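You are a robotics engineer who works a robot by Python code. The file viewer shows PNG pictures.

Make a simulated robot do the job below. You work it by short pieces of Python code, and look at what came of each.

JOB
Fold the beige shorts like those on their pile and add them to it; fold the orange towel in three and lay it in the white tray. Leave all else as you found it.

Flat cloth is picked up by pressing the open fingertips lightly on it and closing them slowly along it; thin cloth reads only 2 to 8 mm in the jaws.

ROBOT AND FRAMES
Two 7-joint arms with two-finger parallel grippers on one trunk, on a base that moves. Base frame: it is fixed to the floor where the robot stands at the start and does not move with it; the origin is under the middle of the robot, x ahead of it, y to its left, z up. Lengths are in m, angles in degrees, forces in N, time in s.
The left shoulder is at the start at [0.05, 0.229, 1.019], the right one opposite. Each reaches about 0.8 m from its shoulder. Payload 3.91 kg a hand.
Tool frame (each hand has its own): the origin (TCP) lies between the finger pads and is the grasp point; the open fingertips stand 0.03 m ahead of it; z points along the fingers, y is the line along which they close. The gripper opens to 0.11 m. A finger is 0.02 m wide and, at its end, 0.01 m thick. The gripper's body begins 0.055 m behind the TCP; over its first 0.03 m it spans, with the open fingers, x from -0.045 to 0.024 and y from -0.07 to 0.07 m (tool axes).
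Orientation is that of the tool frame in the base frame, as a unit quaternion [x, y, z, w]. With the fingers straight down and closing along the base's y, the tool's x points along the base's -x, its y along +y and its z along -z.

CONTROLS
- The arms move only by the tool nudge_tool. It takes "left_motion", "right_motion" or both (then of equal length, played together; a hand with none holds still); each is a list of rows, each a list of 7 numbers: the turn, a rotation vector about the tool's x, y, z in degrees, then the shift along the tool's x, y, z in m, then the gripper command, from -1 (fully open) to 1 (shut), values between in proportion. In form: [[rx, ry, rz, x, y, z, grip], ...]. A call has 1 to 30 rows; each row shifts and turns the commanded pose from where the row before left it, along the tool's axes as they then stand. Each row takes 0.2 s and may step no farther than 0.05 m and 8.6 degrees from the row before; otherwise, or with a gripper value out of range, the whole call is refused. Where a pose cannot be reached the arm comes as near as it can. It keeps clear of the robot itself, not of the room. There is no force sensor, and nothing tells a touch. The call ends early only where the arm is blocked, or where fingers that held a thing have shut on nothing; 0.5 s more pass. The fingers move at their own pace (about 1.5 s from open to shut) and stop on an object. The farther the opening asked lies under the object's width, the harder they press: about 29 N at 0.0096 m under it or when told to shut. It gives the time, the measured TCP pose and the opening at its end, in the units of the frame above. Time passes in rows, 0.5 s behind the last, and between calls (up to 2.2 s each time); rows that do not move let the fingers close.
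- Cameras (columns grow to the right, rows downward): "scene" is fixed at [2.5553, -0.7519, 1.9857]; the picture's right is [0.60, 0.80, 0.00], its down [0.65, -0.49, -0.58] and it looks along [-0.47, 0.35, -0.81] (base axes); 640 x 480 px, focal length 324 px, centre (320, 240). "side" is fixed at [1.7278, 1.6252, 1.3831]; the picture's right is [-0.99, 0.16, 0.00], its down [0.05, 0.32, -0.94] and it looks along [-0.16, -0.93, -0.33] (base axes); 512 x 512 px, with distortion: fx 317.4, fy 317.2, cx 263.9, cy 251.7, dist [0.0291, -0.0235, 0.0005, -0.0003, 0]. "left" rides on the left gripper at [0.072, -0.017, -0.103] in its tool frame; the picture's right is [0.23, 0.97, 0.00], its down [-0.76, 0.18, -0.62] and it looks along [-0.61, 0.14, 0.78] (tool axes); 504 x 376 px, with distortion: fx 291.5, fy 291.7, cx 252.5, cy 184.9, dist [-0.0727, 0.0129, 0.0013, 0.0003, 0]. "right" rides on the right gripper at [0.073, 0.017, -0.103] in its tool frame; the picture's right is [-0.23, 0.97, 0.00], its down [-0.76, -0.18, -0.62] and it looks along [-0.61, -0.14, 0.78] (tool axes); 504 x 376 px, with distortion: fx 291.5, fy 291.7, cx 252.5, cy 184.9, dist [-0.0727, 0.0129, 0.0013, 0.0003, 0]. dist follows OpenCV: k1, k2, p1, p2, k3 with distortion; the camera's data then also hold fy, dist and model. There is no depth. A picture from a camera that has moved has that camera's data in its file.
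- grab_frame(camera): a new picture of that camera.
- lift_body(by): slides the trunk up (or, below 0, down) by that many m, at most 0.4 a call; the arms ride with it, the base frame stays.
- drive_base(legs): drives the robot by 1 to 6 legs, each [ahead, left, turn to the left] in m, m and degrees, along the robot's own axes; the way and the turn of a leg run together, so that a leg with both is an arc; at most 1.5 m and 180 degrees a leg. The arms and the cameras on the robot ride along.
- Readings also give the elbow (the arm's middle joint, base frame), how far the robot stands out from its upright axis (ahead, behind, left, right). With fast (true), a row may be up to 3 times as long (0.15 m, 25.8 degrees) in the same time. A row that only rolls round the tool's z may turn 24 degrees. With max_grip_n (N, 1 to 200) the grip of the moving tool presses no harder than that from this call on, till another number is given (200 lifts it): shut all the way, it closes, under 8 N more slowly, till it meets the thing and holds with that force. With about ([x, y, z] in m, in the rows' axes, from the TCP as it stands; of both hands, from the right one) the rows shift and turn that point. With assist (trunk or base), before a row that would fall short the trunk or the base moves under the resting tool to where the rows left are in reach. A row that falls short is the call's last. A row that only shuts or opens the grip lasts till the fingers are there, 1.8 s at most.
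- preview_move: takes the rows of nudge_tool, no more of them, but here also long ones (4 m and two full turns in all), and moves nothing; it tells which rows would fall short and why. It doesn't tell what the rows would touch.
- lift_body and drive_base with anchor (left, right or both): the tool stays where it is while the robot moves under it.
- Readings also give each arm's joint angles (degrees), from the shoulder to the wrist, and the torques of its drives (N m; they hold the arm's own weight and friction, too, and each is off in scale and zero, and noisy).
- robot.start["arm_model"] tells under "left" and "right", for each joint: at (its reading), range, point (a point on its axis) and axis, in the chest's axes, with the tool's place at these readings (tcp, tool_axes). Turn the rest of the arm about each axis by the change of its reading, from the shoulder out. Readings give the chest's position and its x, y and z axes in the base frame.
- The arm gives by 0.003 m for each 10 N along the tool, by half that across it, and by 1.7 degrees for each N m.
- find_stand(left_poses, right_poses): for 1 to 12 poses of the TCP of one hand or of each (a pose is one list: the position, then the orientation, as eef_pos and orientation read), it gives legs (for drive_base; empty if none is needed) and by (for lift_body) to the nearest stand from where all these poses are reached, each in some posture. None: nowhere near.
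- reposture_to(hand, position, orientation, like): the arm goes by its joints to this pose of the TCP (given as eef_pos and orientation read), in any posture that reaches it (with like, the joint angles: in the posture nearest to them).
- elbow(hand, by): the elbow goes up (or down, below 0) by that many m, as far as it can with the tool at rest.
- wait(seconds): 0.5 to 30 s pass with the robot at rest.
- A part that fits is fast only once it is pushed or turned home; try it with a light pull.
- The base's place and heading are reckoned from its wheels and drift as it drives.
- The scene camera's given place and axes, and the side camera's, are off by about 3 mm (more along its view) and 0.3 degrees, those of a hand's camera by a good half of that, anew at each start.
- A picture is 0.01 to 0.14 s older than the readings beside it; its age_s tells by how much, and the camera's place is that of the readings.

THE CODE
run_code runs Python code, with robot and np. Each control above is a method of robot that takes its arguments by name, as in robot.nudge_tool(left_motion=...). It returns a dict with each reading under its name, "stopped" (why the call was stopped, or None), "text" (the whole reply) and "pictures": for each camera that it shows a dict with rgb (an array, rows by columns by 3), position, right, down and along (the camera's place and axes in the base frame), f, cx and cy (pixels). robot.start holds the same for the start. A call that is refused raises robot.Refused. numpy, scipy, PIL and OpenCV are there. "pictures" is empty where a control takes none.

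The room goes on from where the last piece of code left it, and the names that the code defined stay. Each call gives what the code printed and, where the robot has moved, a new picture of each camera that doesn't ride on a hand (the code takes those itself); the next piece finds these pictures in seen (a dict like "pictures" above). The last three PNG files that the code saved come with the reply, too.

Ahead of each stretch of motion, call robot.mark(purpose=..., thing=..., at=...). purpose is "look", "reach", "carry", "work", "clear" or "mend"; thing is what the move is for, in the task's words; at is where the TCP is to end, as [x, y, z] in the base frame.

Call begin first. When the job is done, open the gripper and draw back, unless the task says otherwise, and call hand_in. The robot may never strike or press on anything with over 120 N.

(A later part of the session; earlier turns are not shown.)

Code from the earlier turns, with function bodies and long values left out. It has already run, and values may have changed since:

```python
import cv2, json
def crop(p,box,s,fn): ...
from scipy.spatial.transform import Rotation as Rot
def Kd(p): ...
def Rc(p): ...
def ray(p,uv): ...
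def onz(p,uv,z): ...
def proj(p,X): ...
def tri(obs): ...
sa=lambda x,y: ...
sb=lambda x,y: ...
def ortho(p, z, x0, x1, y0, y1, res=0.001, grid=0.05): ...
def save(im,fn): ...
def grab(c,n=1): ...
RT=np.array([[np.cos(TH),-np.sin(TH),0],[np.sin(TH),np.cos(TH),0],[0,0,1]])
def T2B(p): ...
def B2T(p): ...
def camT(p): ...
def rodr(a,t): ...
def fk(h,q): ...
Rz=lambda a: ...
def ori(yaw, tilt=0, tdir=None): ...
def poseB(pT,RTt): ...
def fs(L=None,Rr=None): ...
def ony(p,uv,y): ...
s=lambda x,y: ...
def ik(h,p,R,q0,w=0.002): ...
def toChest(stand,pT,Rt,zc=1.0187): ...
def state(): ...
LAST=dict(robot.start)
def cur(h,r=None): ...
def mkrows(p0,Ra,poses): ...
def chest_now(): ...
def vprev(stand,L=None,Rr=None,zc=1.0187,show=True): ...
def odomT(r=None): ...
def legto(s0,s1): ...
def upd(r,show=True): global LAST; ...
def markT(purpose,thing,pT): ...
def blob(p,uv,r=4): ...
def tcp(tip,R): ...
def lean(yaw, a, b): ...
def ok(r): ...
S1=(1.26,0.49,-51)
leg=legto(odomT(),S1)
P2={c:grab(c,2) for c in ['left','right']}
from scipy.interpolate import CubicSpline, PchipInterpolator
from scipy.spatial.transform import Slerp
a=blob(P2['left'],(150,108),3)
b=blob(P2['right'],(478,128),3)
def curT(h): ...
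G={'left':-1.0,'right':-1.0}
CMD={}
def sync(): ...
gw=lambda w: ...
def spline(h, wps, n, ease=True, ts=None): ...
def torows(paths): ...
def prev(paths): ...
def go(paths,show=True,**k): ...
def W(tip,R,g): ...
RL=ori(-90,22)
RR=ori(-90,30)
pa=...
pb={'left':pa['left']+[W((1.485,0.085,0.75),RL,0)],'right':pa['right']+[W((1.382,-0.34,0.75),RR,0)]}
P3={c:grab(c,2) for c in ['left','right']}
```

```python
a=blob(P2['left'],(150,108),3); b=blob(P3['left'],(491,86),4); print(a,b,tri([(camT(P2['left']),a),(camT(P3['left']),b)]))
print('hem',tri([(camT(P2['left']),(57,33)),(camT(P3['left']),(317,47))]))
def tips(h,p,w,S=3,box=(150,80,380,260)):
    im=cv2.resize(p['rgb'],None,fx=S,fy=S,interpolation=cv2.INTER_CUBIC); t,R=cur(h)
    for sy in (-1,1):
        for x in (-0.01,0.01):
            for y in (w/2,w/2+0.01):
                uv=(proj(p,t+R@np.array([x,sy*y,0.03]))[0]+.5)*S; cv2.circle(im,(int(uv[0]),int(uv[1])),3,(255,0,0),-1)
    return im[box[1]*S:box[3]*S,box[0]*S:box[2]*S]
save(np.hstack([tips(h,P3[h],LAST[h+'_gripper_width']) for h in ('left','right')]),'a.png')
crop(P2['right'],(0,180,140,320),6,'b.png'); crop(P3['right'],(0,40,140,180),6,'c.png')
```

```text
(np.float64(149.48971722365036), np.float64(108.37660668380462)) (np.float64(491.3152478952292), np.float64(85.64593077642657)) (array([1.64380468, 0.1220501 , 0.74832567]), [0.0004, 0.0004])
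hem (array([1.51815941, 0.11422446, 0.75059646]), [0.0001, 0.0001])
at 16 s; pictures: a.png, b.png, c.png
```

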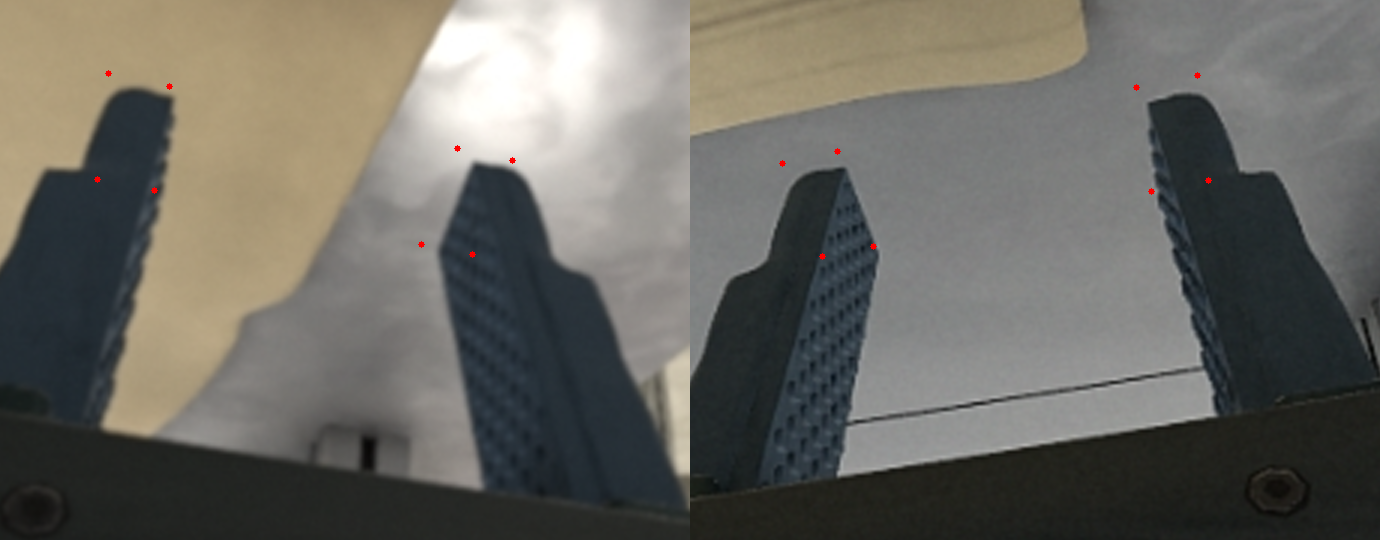

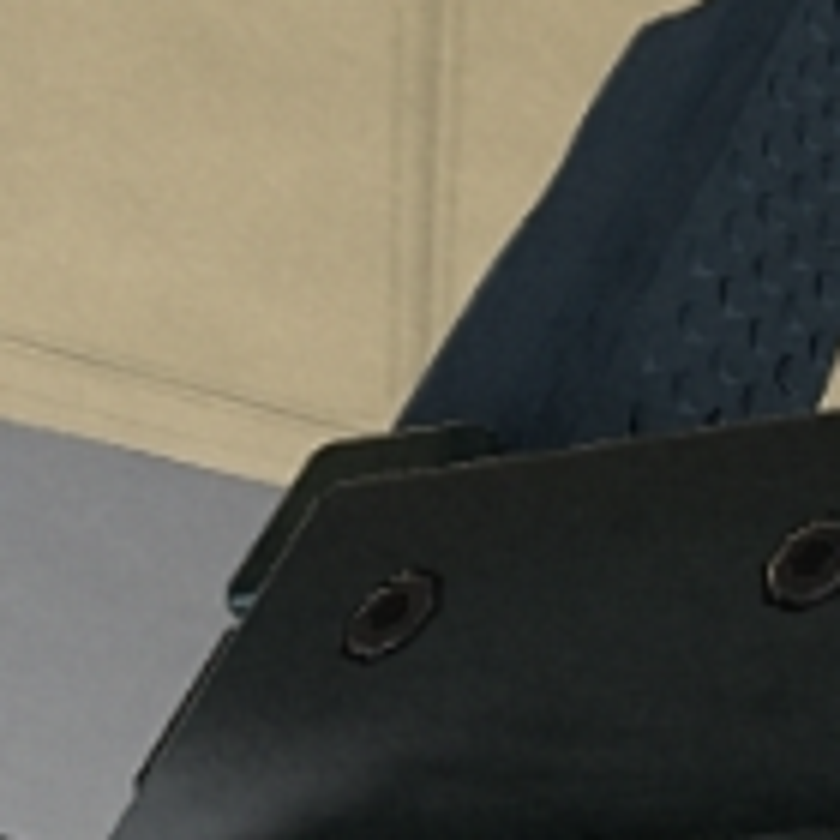

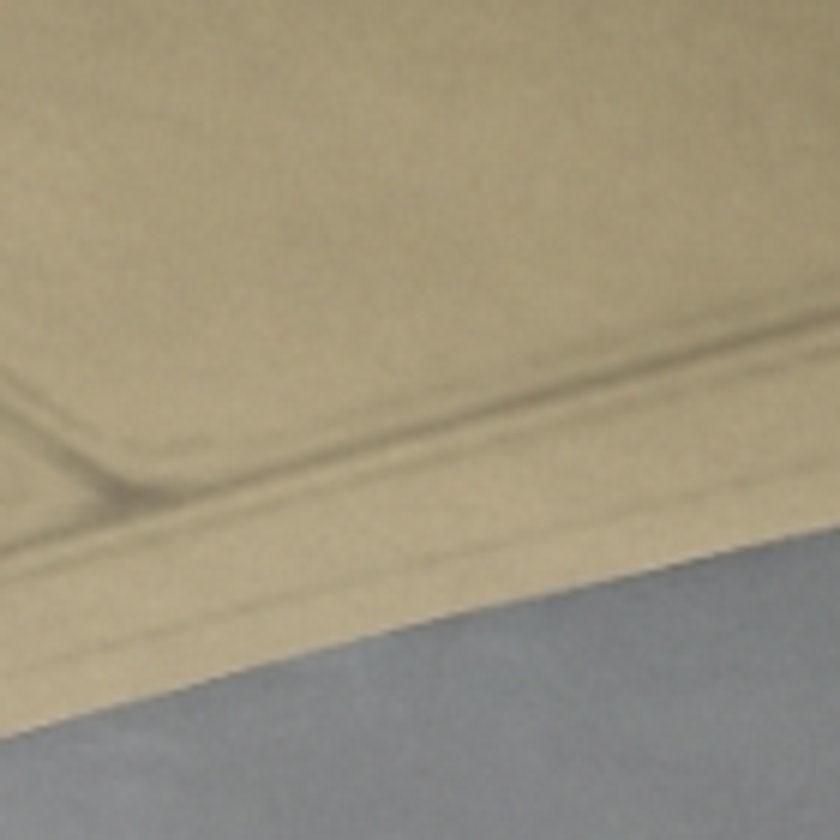

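```python
markT('reach','beige shorts',(1.367,-0.328,0.783))
pa={'left':spline('left',[W((1.48,0.082,0.785),RL,gw(0.05)),W((1.48,0.079,0.757),RL,gw(0.05))],6),
    'right':spline('right',[W((1.368,-0.339,0.785),RR,gw(0.05)),W((1.367,-0.343,0.758),RR,gw(0.05))],6)}
r=go(pa)
def handpics(fn='a.png',n=1):
    Pn={c:grab(c,n) for c in ['left','right']}
    save(cv2.resize(np.hstack([Pn['left']['rgb'],Pn['right']['rgb']]),None,fx=1.5,fy=1.5,interpolation=cv2.INTER_CUBIC),fn); return Pn
P4=handpics()
```

```text
t 18.2 stopped None chest z 1.0183
  left tip [1.4801 0.0795 0.7564] err mm [ 0.1  0.5 -0.6] rot 0.1 w 0.049 q [97.1, 8.9, -108.1, 98.9, 75.0, -59.3, 58.6] tau [13.64, 0.28, 6.72, 0.05, -0.13, 0.14, 0.08]
  right tip [ 1.3679 -0.3428  0.7574] err mm [ 0.8  0.1 -0.5] rot 0.4 w 0.0475 q [84.7, 27.5, -95.8, 30.7, -107.0, 60.1, -132.1] tau [16.85, 1.21, 2.45, -0.06, -0.28, -0.32, -0.06]
at 18 s; pictures: scene, side, a.png
```

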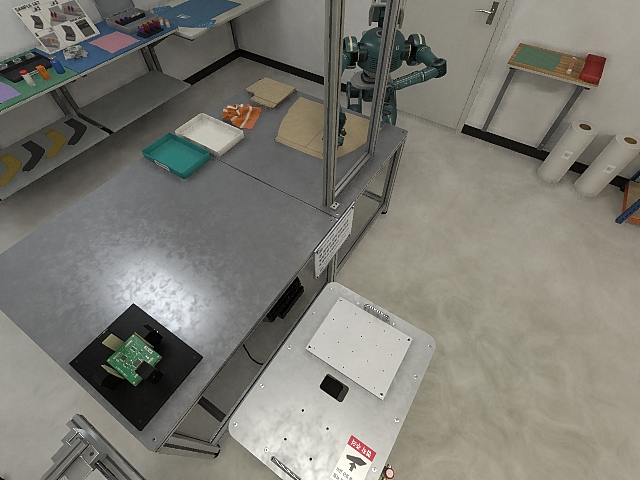

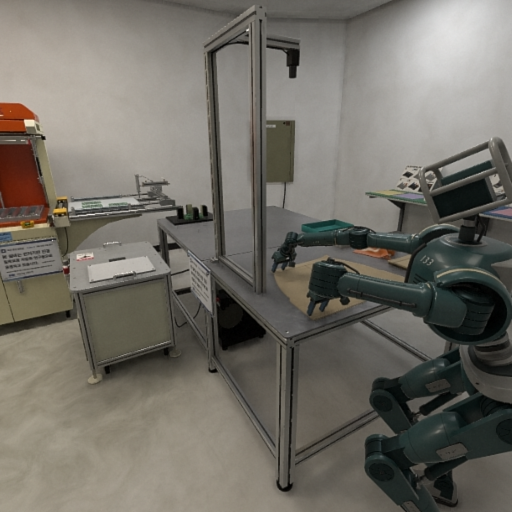

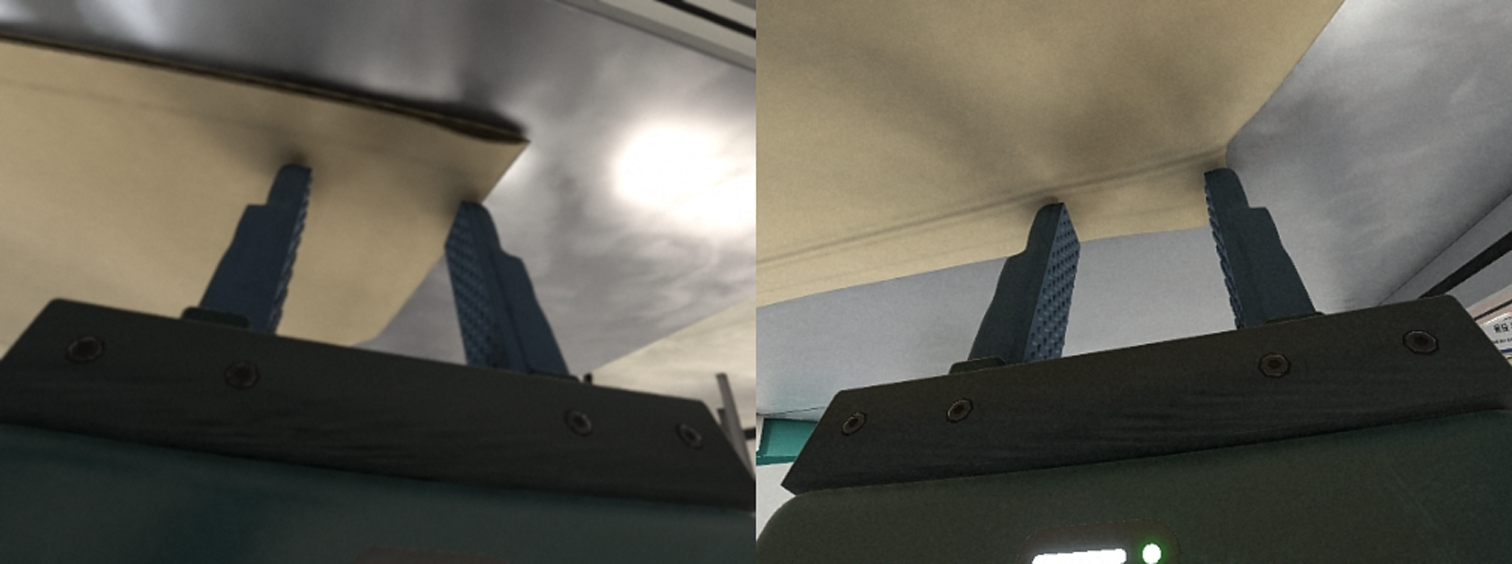

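```python
markT('reach','beige shorts',(1.365,-0.328,0.779))
pa={'left':spline('left',[W((1.477,0.079,0.753),RL,gw(0.05))],2,ease=False),
    'right':spline('right',[W((1.365,-0.343,0.754),RR,gw(0.05))],2,ease=False)}
r=go(pa)
P5=handpics()
```

```text
t 19.0 stopped None chest z 1.0183
  left tip [1.478  0.0795 0.7537] err mm [1.  0.6 0.7] rot 0.1 w 0.049 q [97.5, 8.3, -109.1, 98.8, 75.0, -58.4, 59.3] tau [11.96, 0.4, 6.26, 0.48, -0.1, 0.0, 0.05]
  right tip [ 1.366  -0.3432  0.7556] err mm [ 0.9 -0.3  1.6] rot 0.3 w 0.0504 q [84.4, 27.7, -95.8, 30.7, -107.0, 59.7, -132.2] tau [14.91, 1.16, 2.55, -0.53, -0.09, -0.27, -0.05]
at 19 s; pictures: scene, side, a.png
```

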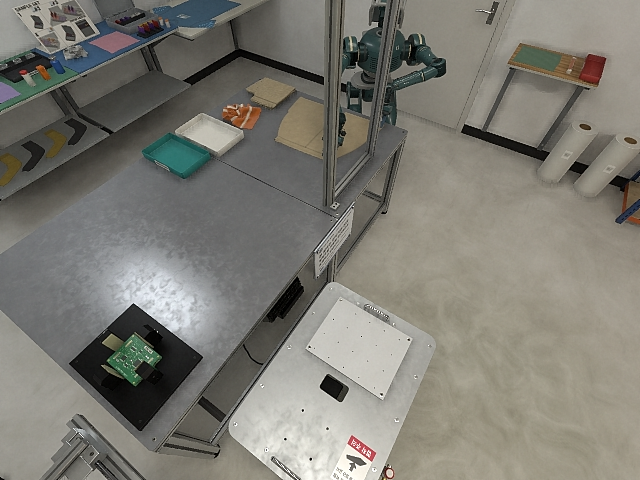

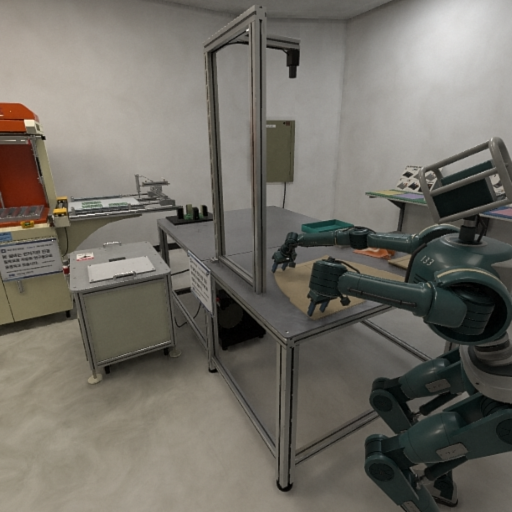

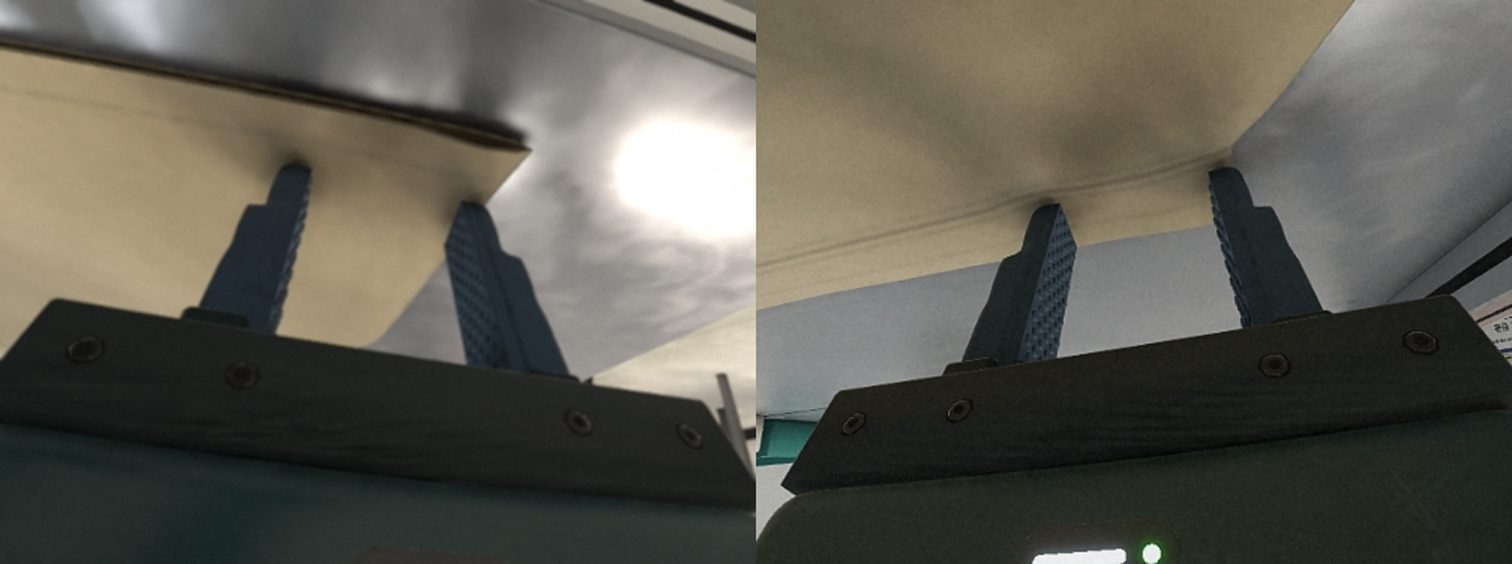

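```python
def pinch(h,w0,shift,dz=-0.001,n=9,w1=0.014):
    p,R=CMD[h]; out=[]; shift=np.array(shift,float)
    for i in range(1,n+1):
        w=w0+(w1-w0)*i/n; out.append((p+shift*(w0-w)/w0+[0,0,dz],R,gw(w)))
    out+=[(p+shift*0.9+[0,0,dz],R,1.0),(p+shift*0.92+[0,0,dz],R,1.0),(p+shift*0.92+[0,0,dz*0.5],R,1.0)]
    return out
markT('work','beige shorts',(1.345,-0.328,0.779))
r=go({'left':pinch('left',0.05,(-0.022,0,0)),'right':pinch('right',0.05,(-0.02,0,0),dz=-0.0005)})
P6=handpics()
```

```text
t 21.7 stopped None chest z 1.0184
  left tip [1.4574 0.0792 0.7537] err mm [0.7 0.3 1.2] rot 0.3 w 0.0036 q [97.2, 5.6, -108.4, 98.8, 73.9, -59.5, 62.5] tau [11.8, 0.18, 4.85, 0.44, 0.23, -0.01, 0.1]
  right tip [ 1.3494 -0.3425  0.7562] err mm [2.7 0.5 2.5] rot 0.3 w 0.0067 q [84.8, 32.3, -96.4, 37.2, -108.0, 59.9, -129.8] tau [13.93, 1.88, 2.4, -0.49, -0.29, 0.0, -0.02]
at 22 s; pictures: scene, side, a.png
```

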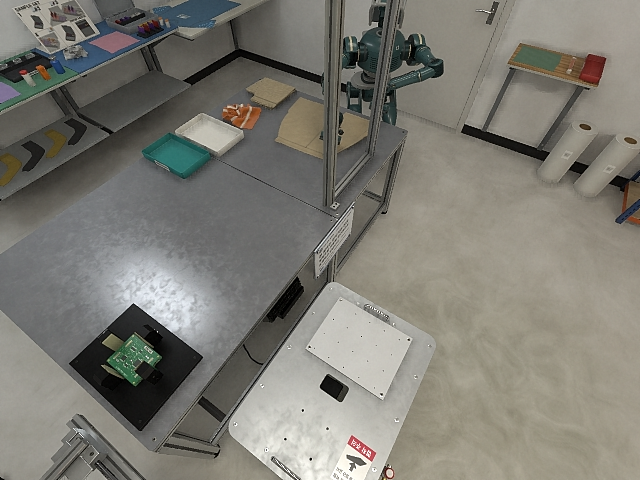

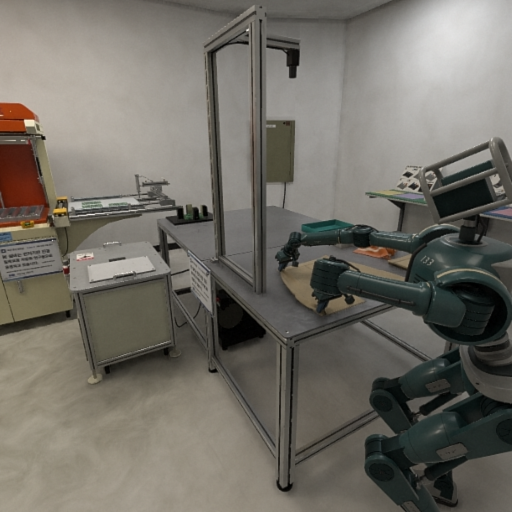

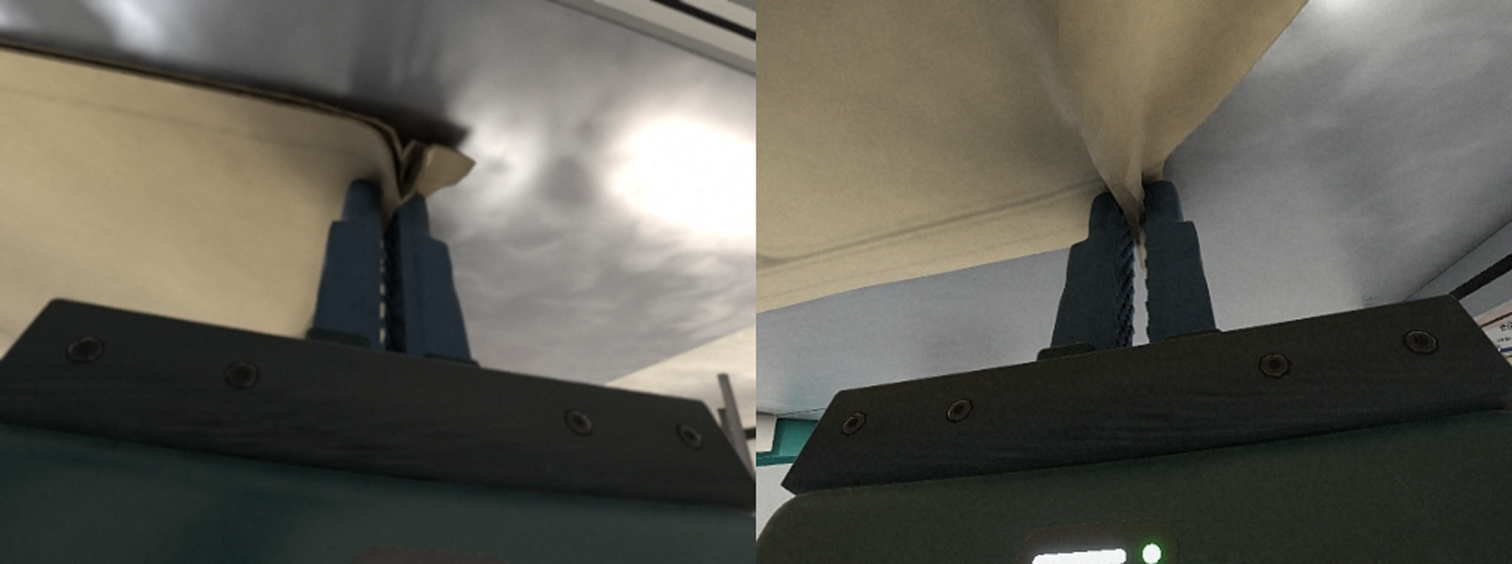

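```python
UF=1.203
markT('work','beige shorts',(1.327,-0.33,0.84))
def arcpts(r,a0,a1,k): return [(r*np.cos(np.radians(a)),r*np.sin(np.radians(a))) for a in np.linspace(a0,a1,k)]
RL1=ori(-93,22); RR1=ori(-93,30)
pa={'left':spline('left',[W((UF+0.243,0.077,0.752+0.05),RL,1),W((UF+0.21,0.07,0.752+0.128),RL,1),W((UF+0.15,0.058,0.752+0.195),RL1,1)],10),
    'right':spline('right',[W((UF+0.139,-0.344,0.752+0.03),RR,1),W((UF+0.122,-0.349,0.752+0.068),RR1,1)],10)}
if prev(pa): r=go(pa)
P7=handpics()
def fixedpics(fn='b.png',n=3):
    Pn={c:grab(c,n) for c in ['scene','side']}
    a=cv2.resize(Pn['scene']['rgb'][60:200,200:420],None,fx=4,fy=4,interpolation=cv2.INTER_CUBIC); b=cv2.resize(Pn['side']['rgb'][200:340,260:490],None,fx=4,fy=4,interpolation=cv2.INTER_CUBIC)
    save(np.hstack([a,b]),fn); return Pn
F7=fixedpics()
```

```text
preview: every row is in reach
t 24.0 stopped None chest z 1.0192
  left tip [1.3529 0.0577 0.9463] err mm [-0.2 -0.4 -0.6] rot 0.3 w 0.0036 q [114.3, -8.8, -89.1, 84.0, 96.5, -76.7, 54.7] tau [11.45, 3.33, 6.2, -1.06, -0.21, 0.12, 0.14]
  right tip [ 1.3252 -0.3487  0.8206] err mm [0.2 0.3 0.6] rot 0.1 w 0.0066 q [91.4, 36.0, -96.2, 41.0, -108.0, 67.0, -129.4] tau [16.51, 0.64, 3.68, -0.33, -0.53, -0.55, -0.01]
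at 24 s; pictures: scene, side, a.png, b.png
```

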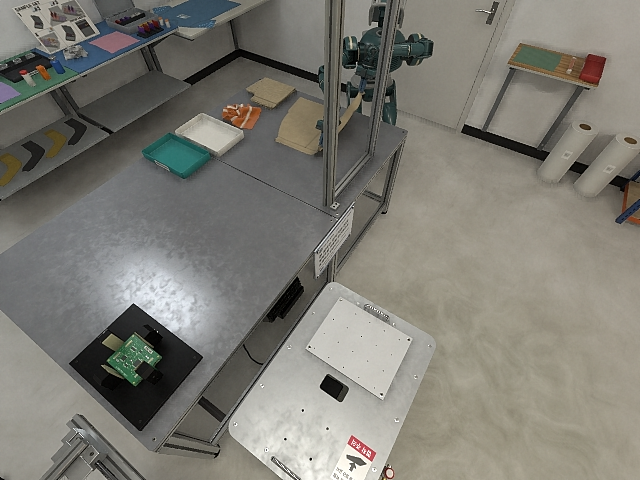

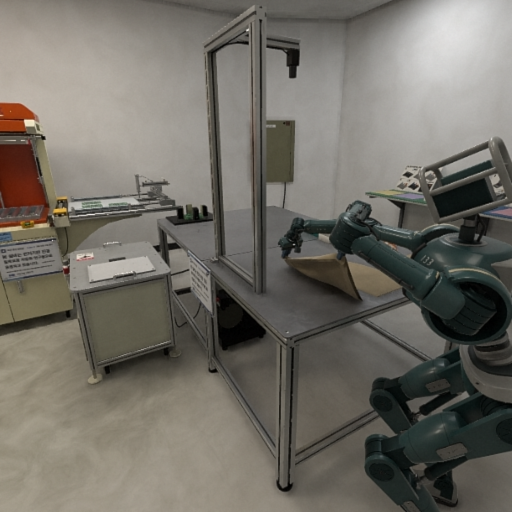

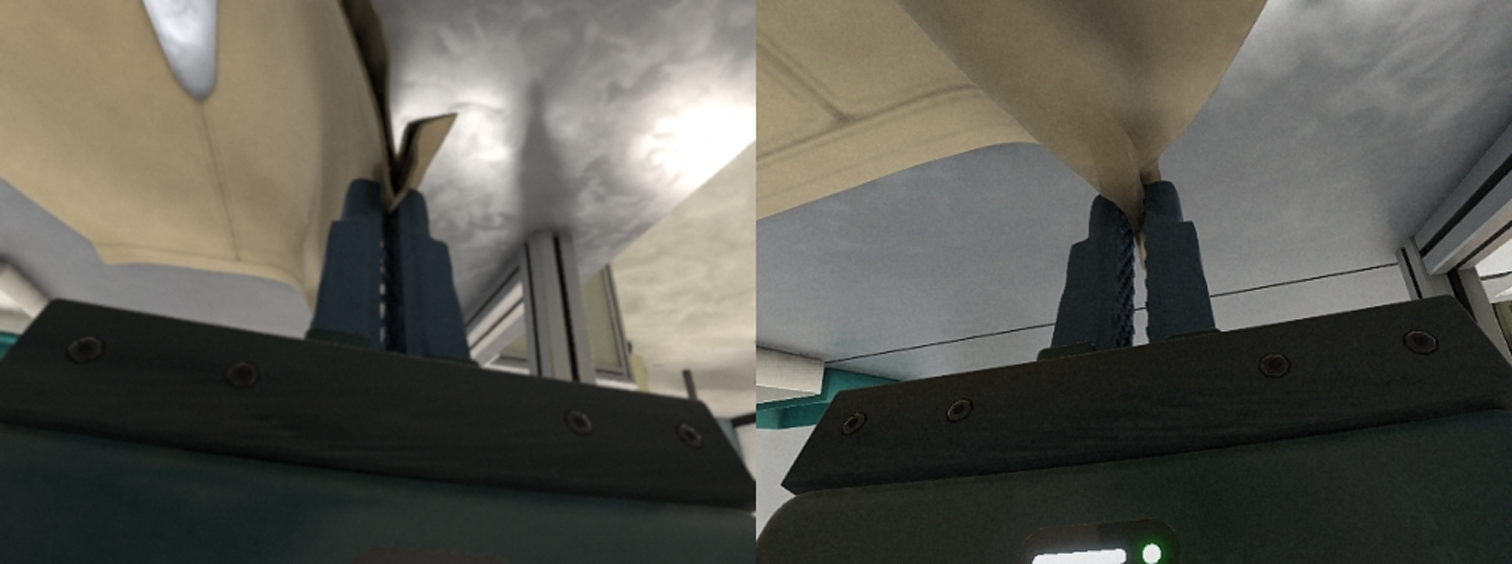

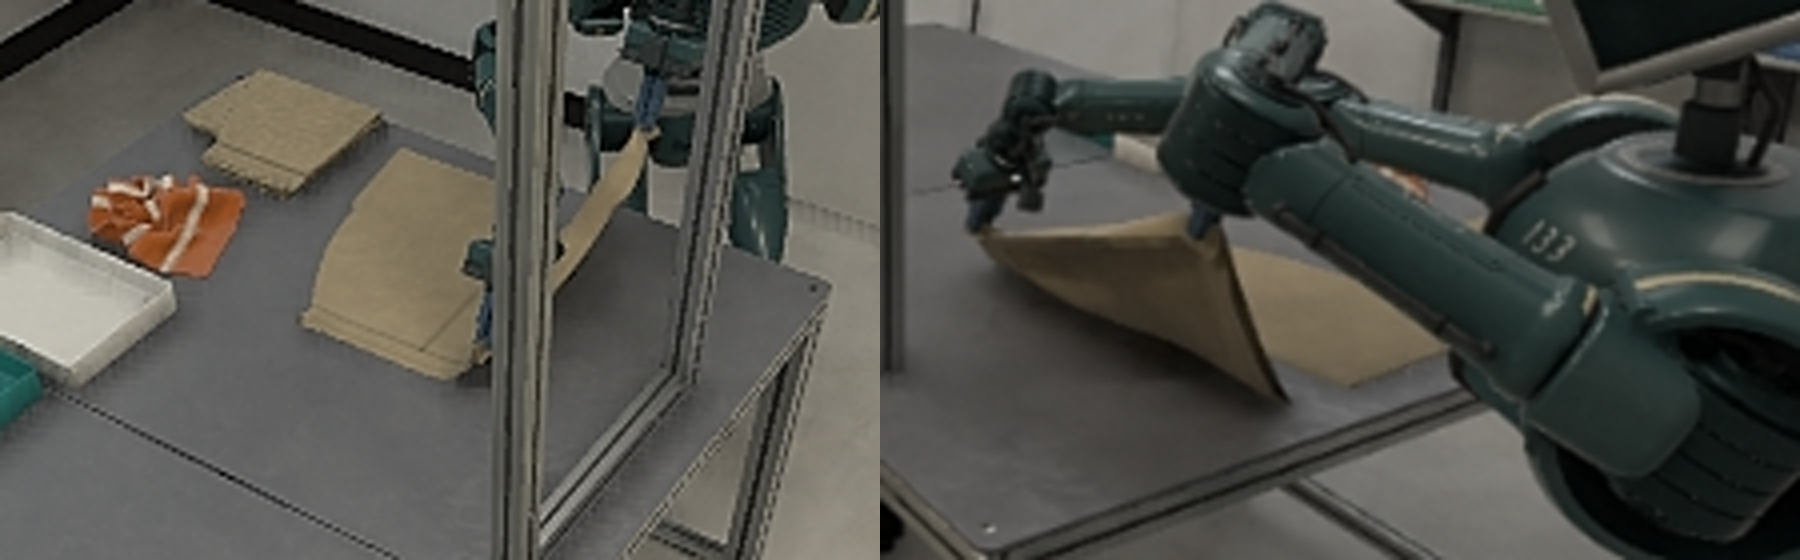

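```python
def ride(s0,s1,p):
    d=Rz(s1[2]-s0[2])@(np.array(p)-[s0[0],s0[1],0]); return d+[s1[0],s1[1],0]
s0=odomT()
for S2 in [(0.935,0.48,-46),(0.915,0.478,-44.5),(0.95,0.48,-47.5)]:
    print(S2,[ride(s0,S2,CMD[h][0]+0.03*CMD[h][1][:,2]).round(3) for h in ('left','right')])
    for (aL,bL) in [(22,0),(26,0),(26,8)]:
        R1=lean(-90,aL,bL); R2=lean(-90,30,12)
        vprev(S2,L=[(tcp((1.0,0.07,0.88),R1),R1),(tcp((0.955,0.079,0.765),R1),R1)],Rr=[(tcp((1.08,-0.343,0.80),R2),R2),(tcp((1.065,-0.343,0.768),R2),R2)])
save(ortho(camT(P7['left']),0.752,0.85,1.45,-0.45,0.15,0.0007,0.05),'a.png')
```

```text
(0.935, 0.48, -46) [array([1.067, 0.067, 0.947]), array([ 1.084, -0.341,  0.82 ])]
(0.935, 0.48, -46) left hand would fall short: row 2 (row 2: joint 2 at its end (1 is at the shoulder); short by 0.008 m and 0.0 degrees; the last pose is in reach with the trunk moved by 0.05 m; with assist the robot looks for a place from which the rows are in reach)
(0.935, 0.48, -46) every row is in reach
(0.935, 0.48, -46) left hand would fall short: row 2 (row 2: joint 2 at its end (1 is at the shoulder); short by 0.073 m and 0.0 degrees; no clear posture reaches the last pose from here; it does with the base -0.071 m ahead and -0.071 to the left; it does with the tool turned by [-2.0, 13.0, -7.0] degrees about the base axes; with assist the robot looks for a place from which the rows are in reach)
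(0.915, 0.478, -44.5) [array([1.057, 0.069, 0.947]), array([ 1.085, -0.338,  0.82 ])]
(0.915, 0.478, -44.5) every row is in reach
(0.915, 0.478, -44.5) every row is in reach
(0.915, 0.478, -44.5) left hand would fall short: row 2 (row 2: joint 2 at its end (1 is at the shoulder); short by 0.021 m and 0.0 degrees; no clear posture reaches the last pose from here; it does with the base -0.1 m ahead and 0.0 to the left; it does with the tool turned by [-2.0, 13.0, -7.0] degrees about the base axes; with assist the robot looks for a place from which the rows are in reach)
(0.95, 0.48, -47.5) [array([1.071, 0.064, 0.947]), array([ 1.077, -0.344,  0.82 ])]
(0.95, 0.48, -47.5) left hand would fall short: row 2 (row 2: joint 2 at its end (1 is at the shoulder); short by 0.03 m and 0.0 degrees; no clear posture reaches the last pose from here; it does with the base -0.1 m ahead and 0.0 to the left; it does with the tool turned by [-4.0, 13.0, -6.0] degrees about the base axes; with assist the robot looks for a place from which the rows are in reach)
(0.95, 0.48, -47.5) every row is in reach
(0.95, 0.48, -47.5) left hand would fall short: row 2 (row 2: joint 2 at its end (1 is at the shoulder); short by 0.092 m and 0.0 degrees; no clear posture reaches the last pose from here; it does with the base -0.071 m ahead and -0.071 to the left; it does with the tool turned by [-3.0, 13.0, -7.0] degrees about the base axes; with assist the robot looks for a place from which the rows are in reach)
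at 24 s; pictures: scene, side, a.png
```

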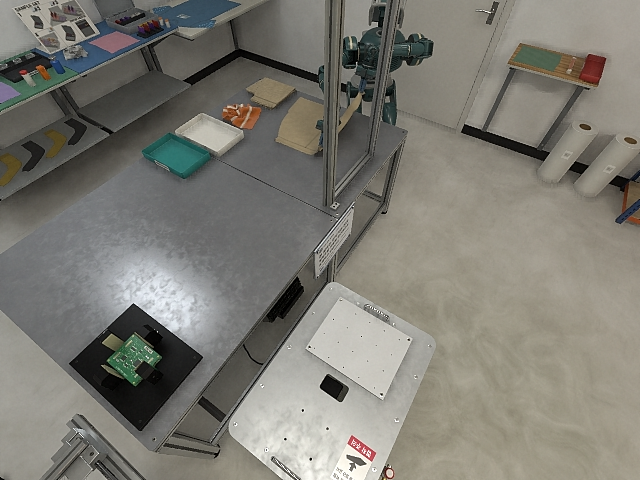

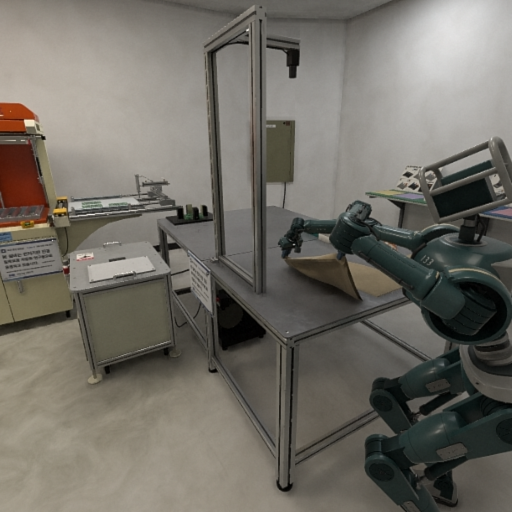

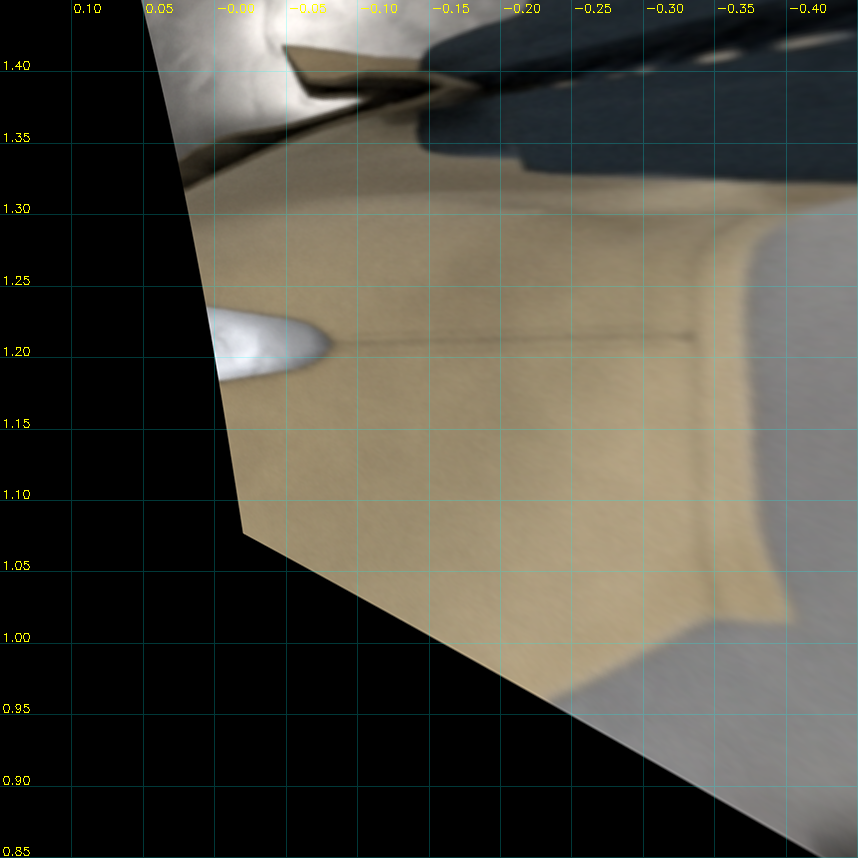

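```python
def drive(S,**k):
    s0=odomT(); c0,R0c=chest_now()
    loc={h:(R0c.T@(T2B(CMD[h][0])-c0),R0c.T@RT@CMD[h][1]) for h in CMD}
    legs=[]; s=s0
    for x in (S if isinstance(S,list) else [S]): legs.append(legto(s,x)); s=x
    print('legs',np.round(legs,3).tolist())
    r=upd(robot.drive_base(legs=legs,**k),False); sync()
    print('t',r['time'],'stopped',r['stopped'],'base',odomT().round(3))
    for h in CMD: print(' ',h,'tip',(CMD[h][0]+0.03*CMD[h][1][:,2]).round(4),'w',r[h+'_gripper_width'])
    return r
markT('work','beige shorts',(1.094,-0.322,0.846))
r=drive((0.908,0.48,-43.5))
P8=handpics(); F8=fixedpics()
save(np.hstack([ortho(camT(P8['left']),0.752,0.8,1.3,-0.45,0.17,0.0007,0.05),ortho(camT(P8['right']),0.752,0.8,1.3,-0.55,-0.2,0.0007,0.05)]),'c.png')
```

```text
legs [[-0.239, -0.269, 8.8]]
t 27.5 stopped None base [  0.905   0.485 -44.2  ]
  left tip [1.0525 0.0777 0.9458] w 0.0036
  right tip [ 1.0823 -0.3285  0.8195] w 0.0065
at 28 s; pictures: scene, side, a.png, b.png, c.png
```

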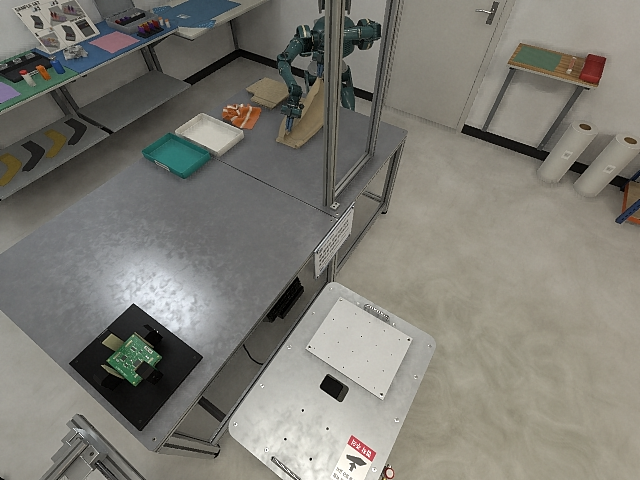

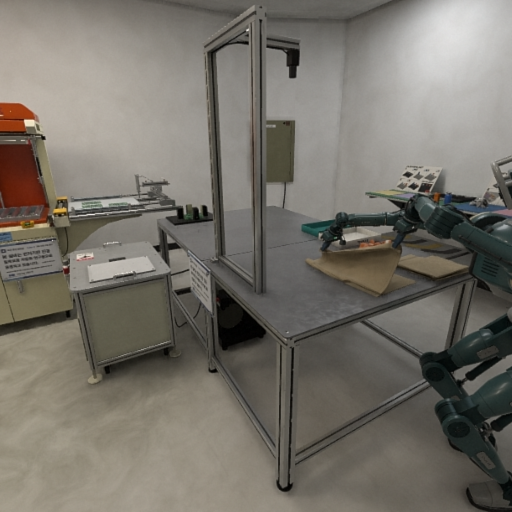

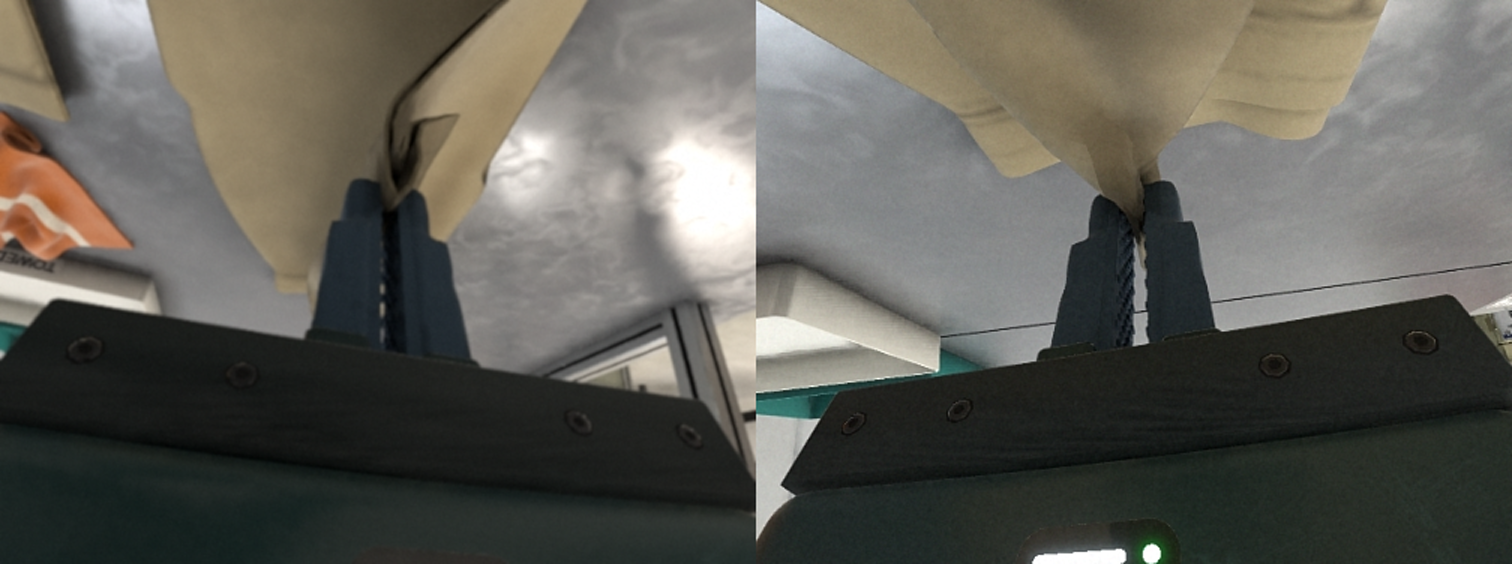

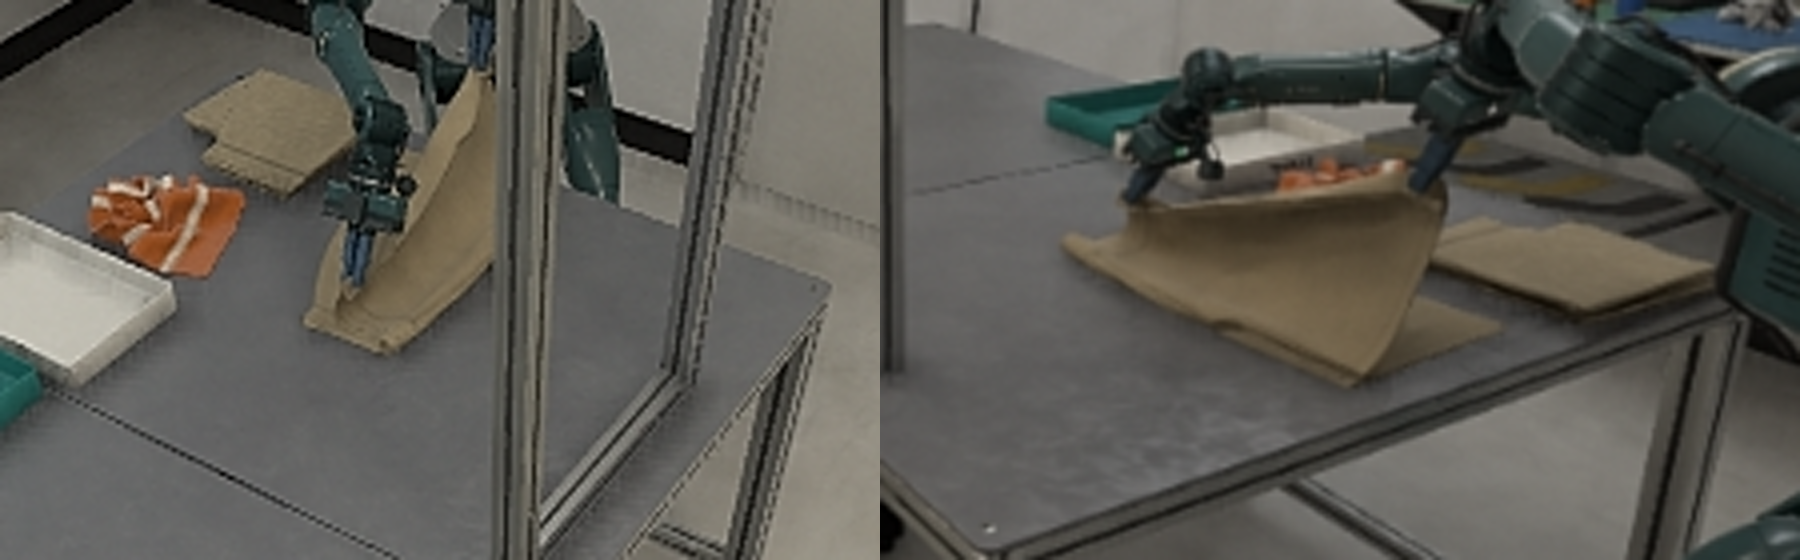

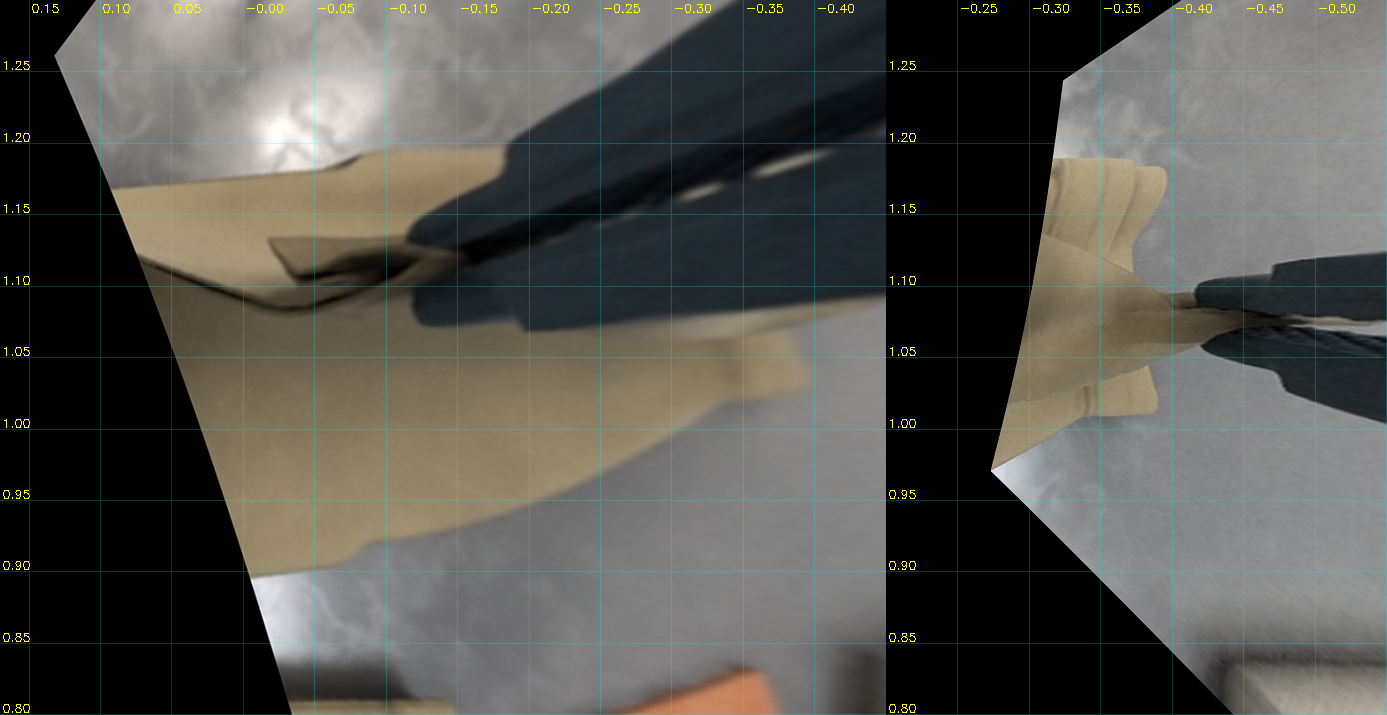

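```python
markT('work','beige shorts',(1.062,-0.332,0.795))
for (aL,bL),(aR,bR) in [((26,10),(30,20)),((26,5),(30,20)),((25,0),(30,20)),((25,0),(30,14))]:
    RL2=lean(-91,aL,bL); RR2=lean(-91,aR,bR)
    pa={'left':spline('left',[W((1.0,0.072,0.752+0.13),lean(-88,24,bL/2),1),W((0.968,0.07,0.752+0.06),RL2,1),W((0.962,0.069,0.752+0.025),RL2,1)],10),
        'right':spline('right',[W((1.074,-0.343,0.752+0.045),lean(-88,30,bR*.6),1),W((1.07,-0.346,0.752+0.025),RR2,1)],10)}
    print(aL,bL,aR,bR)
    if prev(pa):
        r=go(pa); break
P9=handpics(); F9=fixedpics()
save(np.hstack([ortho(camT(P9['left']),0.752,0.8,1.3,-0.45,0.17,0.0007,0.05),ortho(camT(P9['right']),0.752,0.8,1.3,-0.55,-0.2,0.0007,0.05)]),'c.png')
```

```text
26 10 30 20
preview: left hand would fall short: row 8, 9 (row 8: joint 2 at its end (1 is at the shoulder); short by 0.021 m and 1.0 degrees; no clear posture reaches the last pose from here; it does with the base -0.071 m ahead and -0.071 to the left; it does with the tool turned by [-3.0, 13.0, -6.0] degrees about the base axes; with assist the robot looks for a place from which the rows are in reach)
26 5 30 20
preview: every row is in reach
t 30.2 stopped None chest z 1.0176
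  left tip [0.9614 0.0694 0.7779] err mm [-0.5  0.4  0.9] rot 0.3 w 0.0036 q [89.2, -23.4, -97.3, 84.3, 64.2, -75.3, 65.1] tau [9.67, -1.58, 6.39, 0.76, -0.09, 0.07, 0.13]
  right tip [ 1.0696 -0.3454  0.7769] err mm [-0.3  0.7 -0.1] rot 0.2 w 0.0065 q [83.3, 45.9, -90.0, 48.1, -104.1, 49.9, -120.1] tau [15.07, 1.22, 4.74, -0.39, -0.18, -1.0, -0.02]
at 30 s; pictures: scene, side, a.png, b.png, c.png
```

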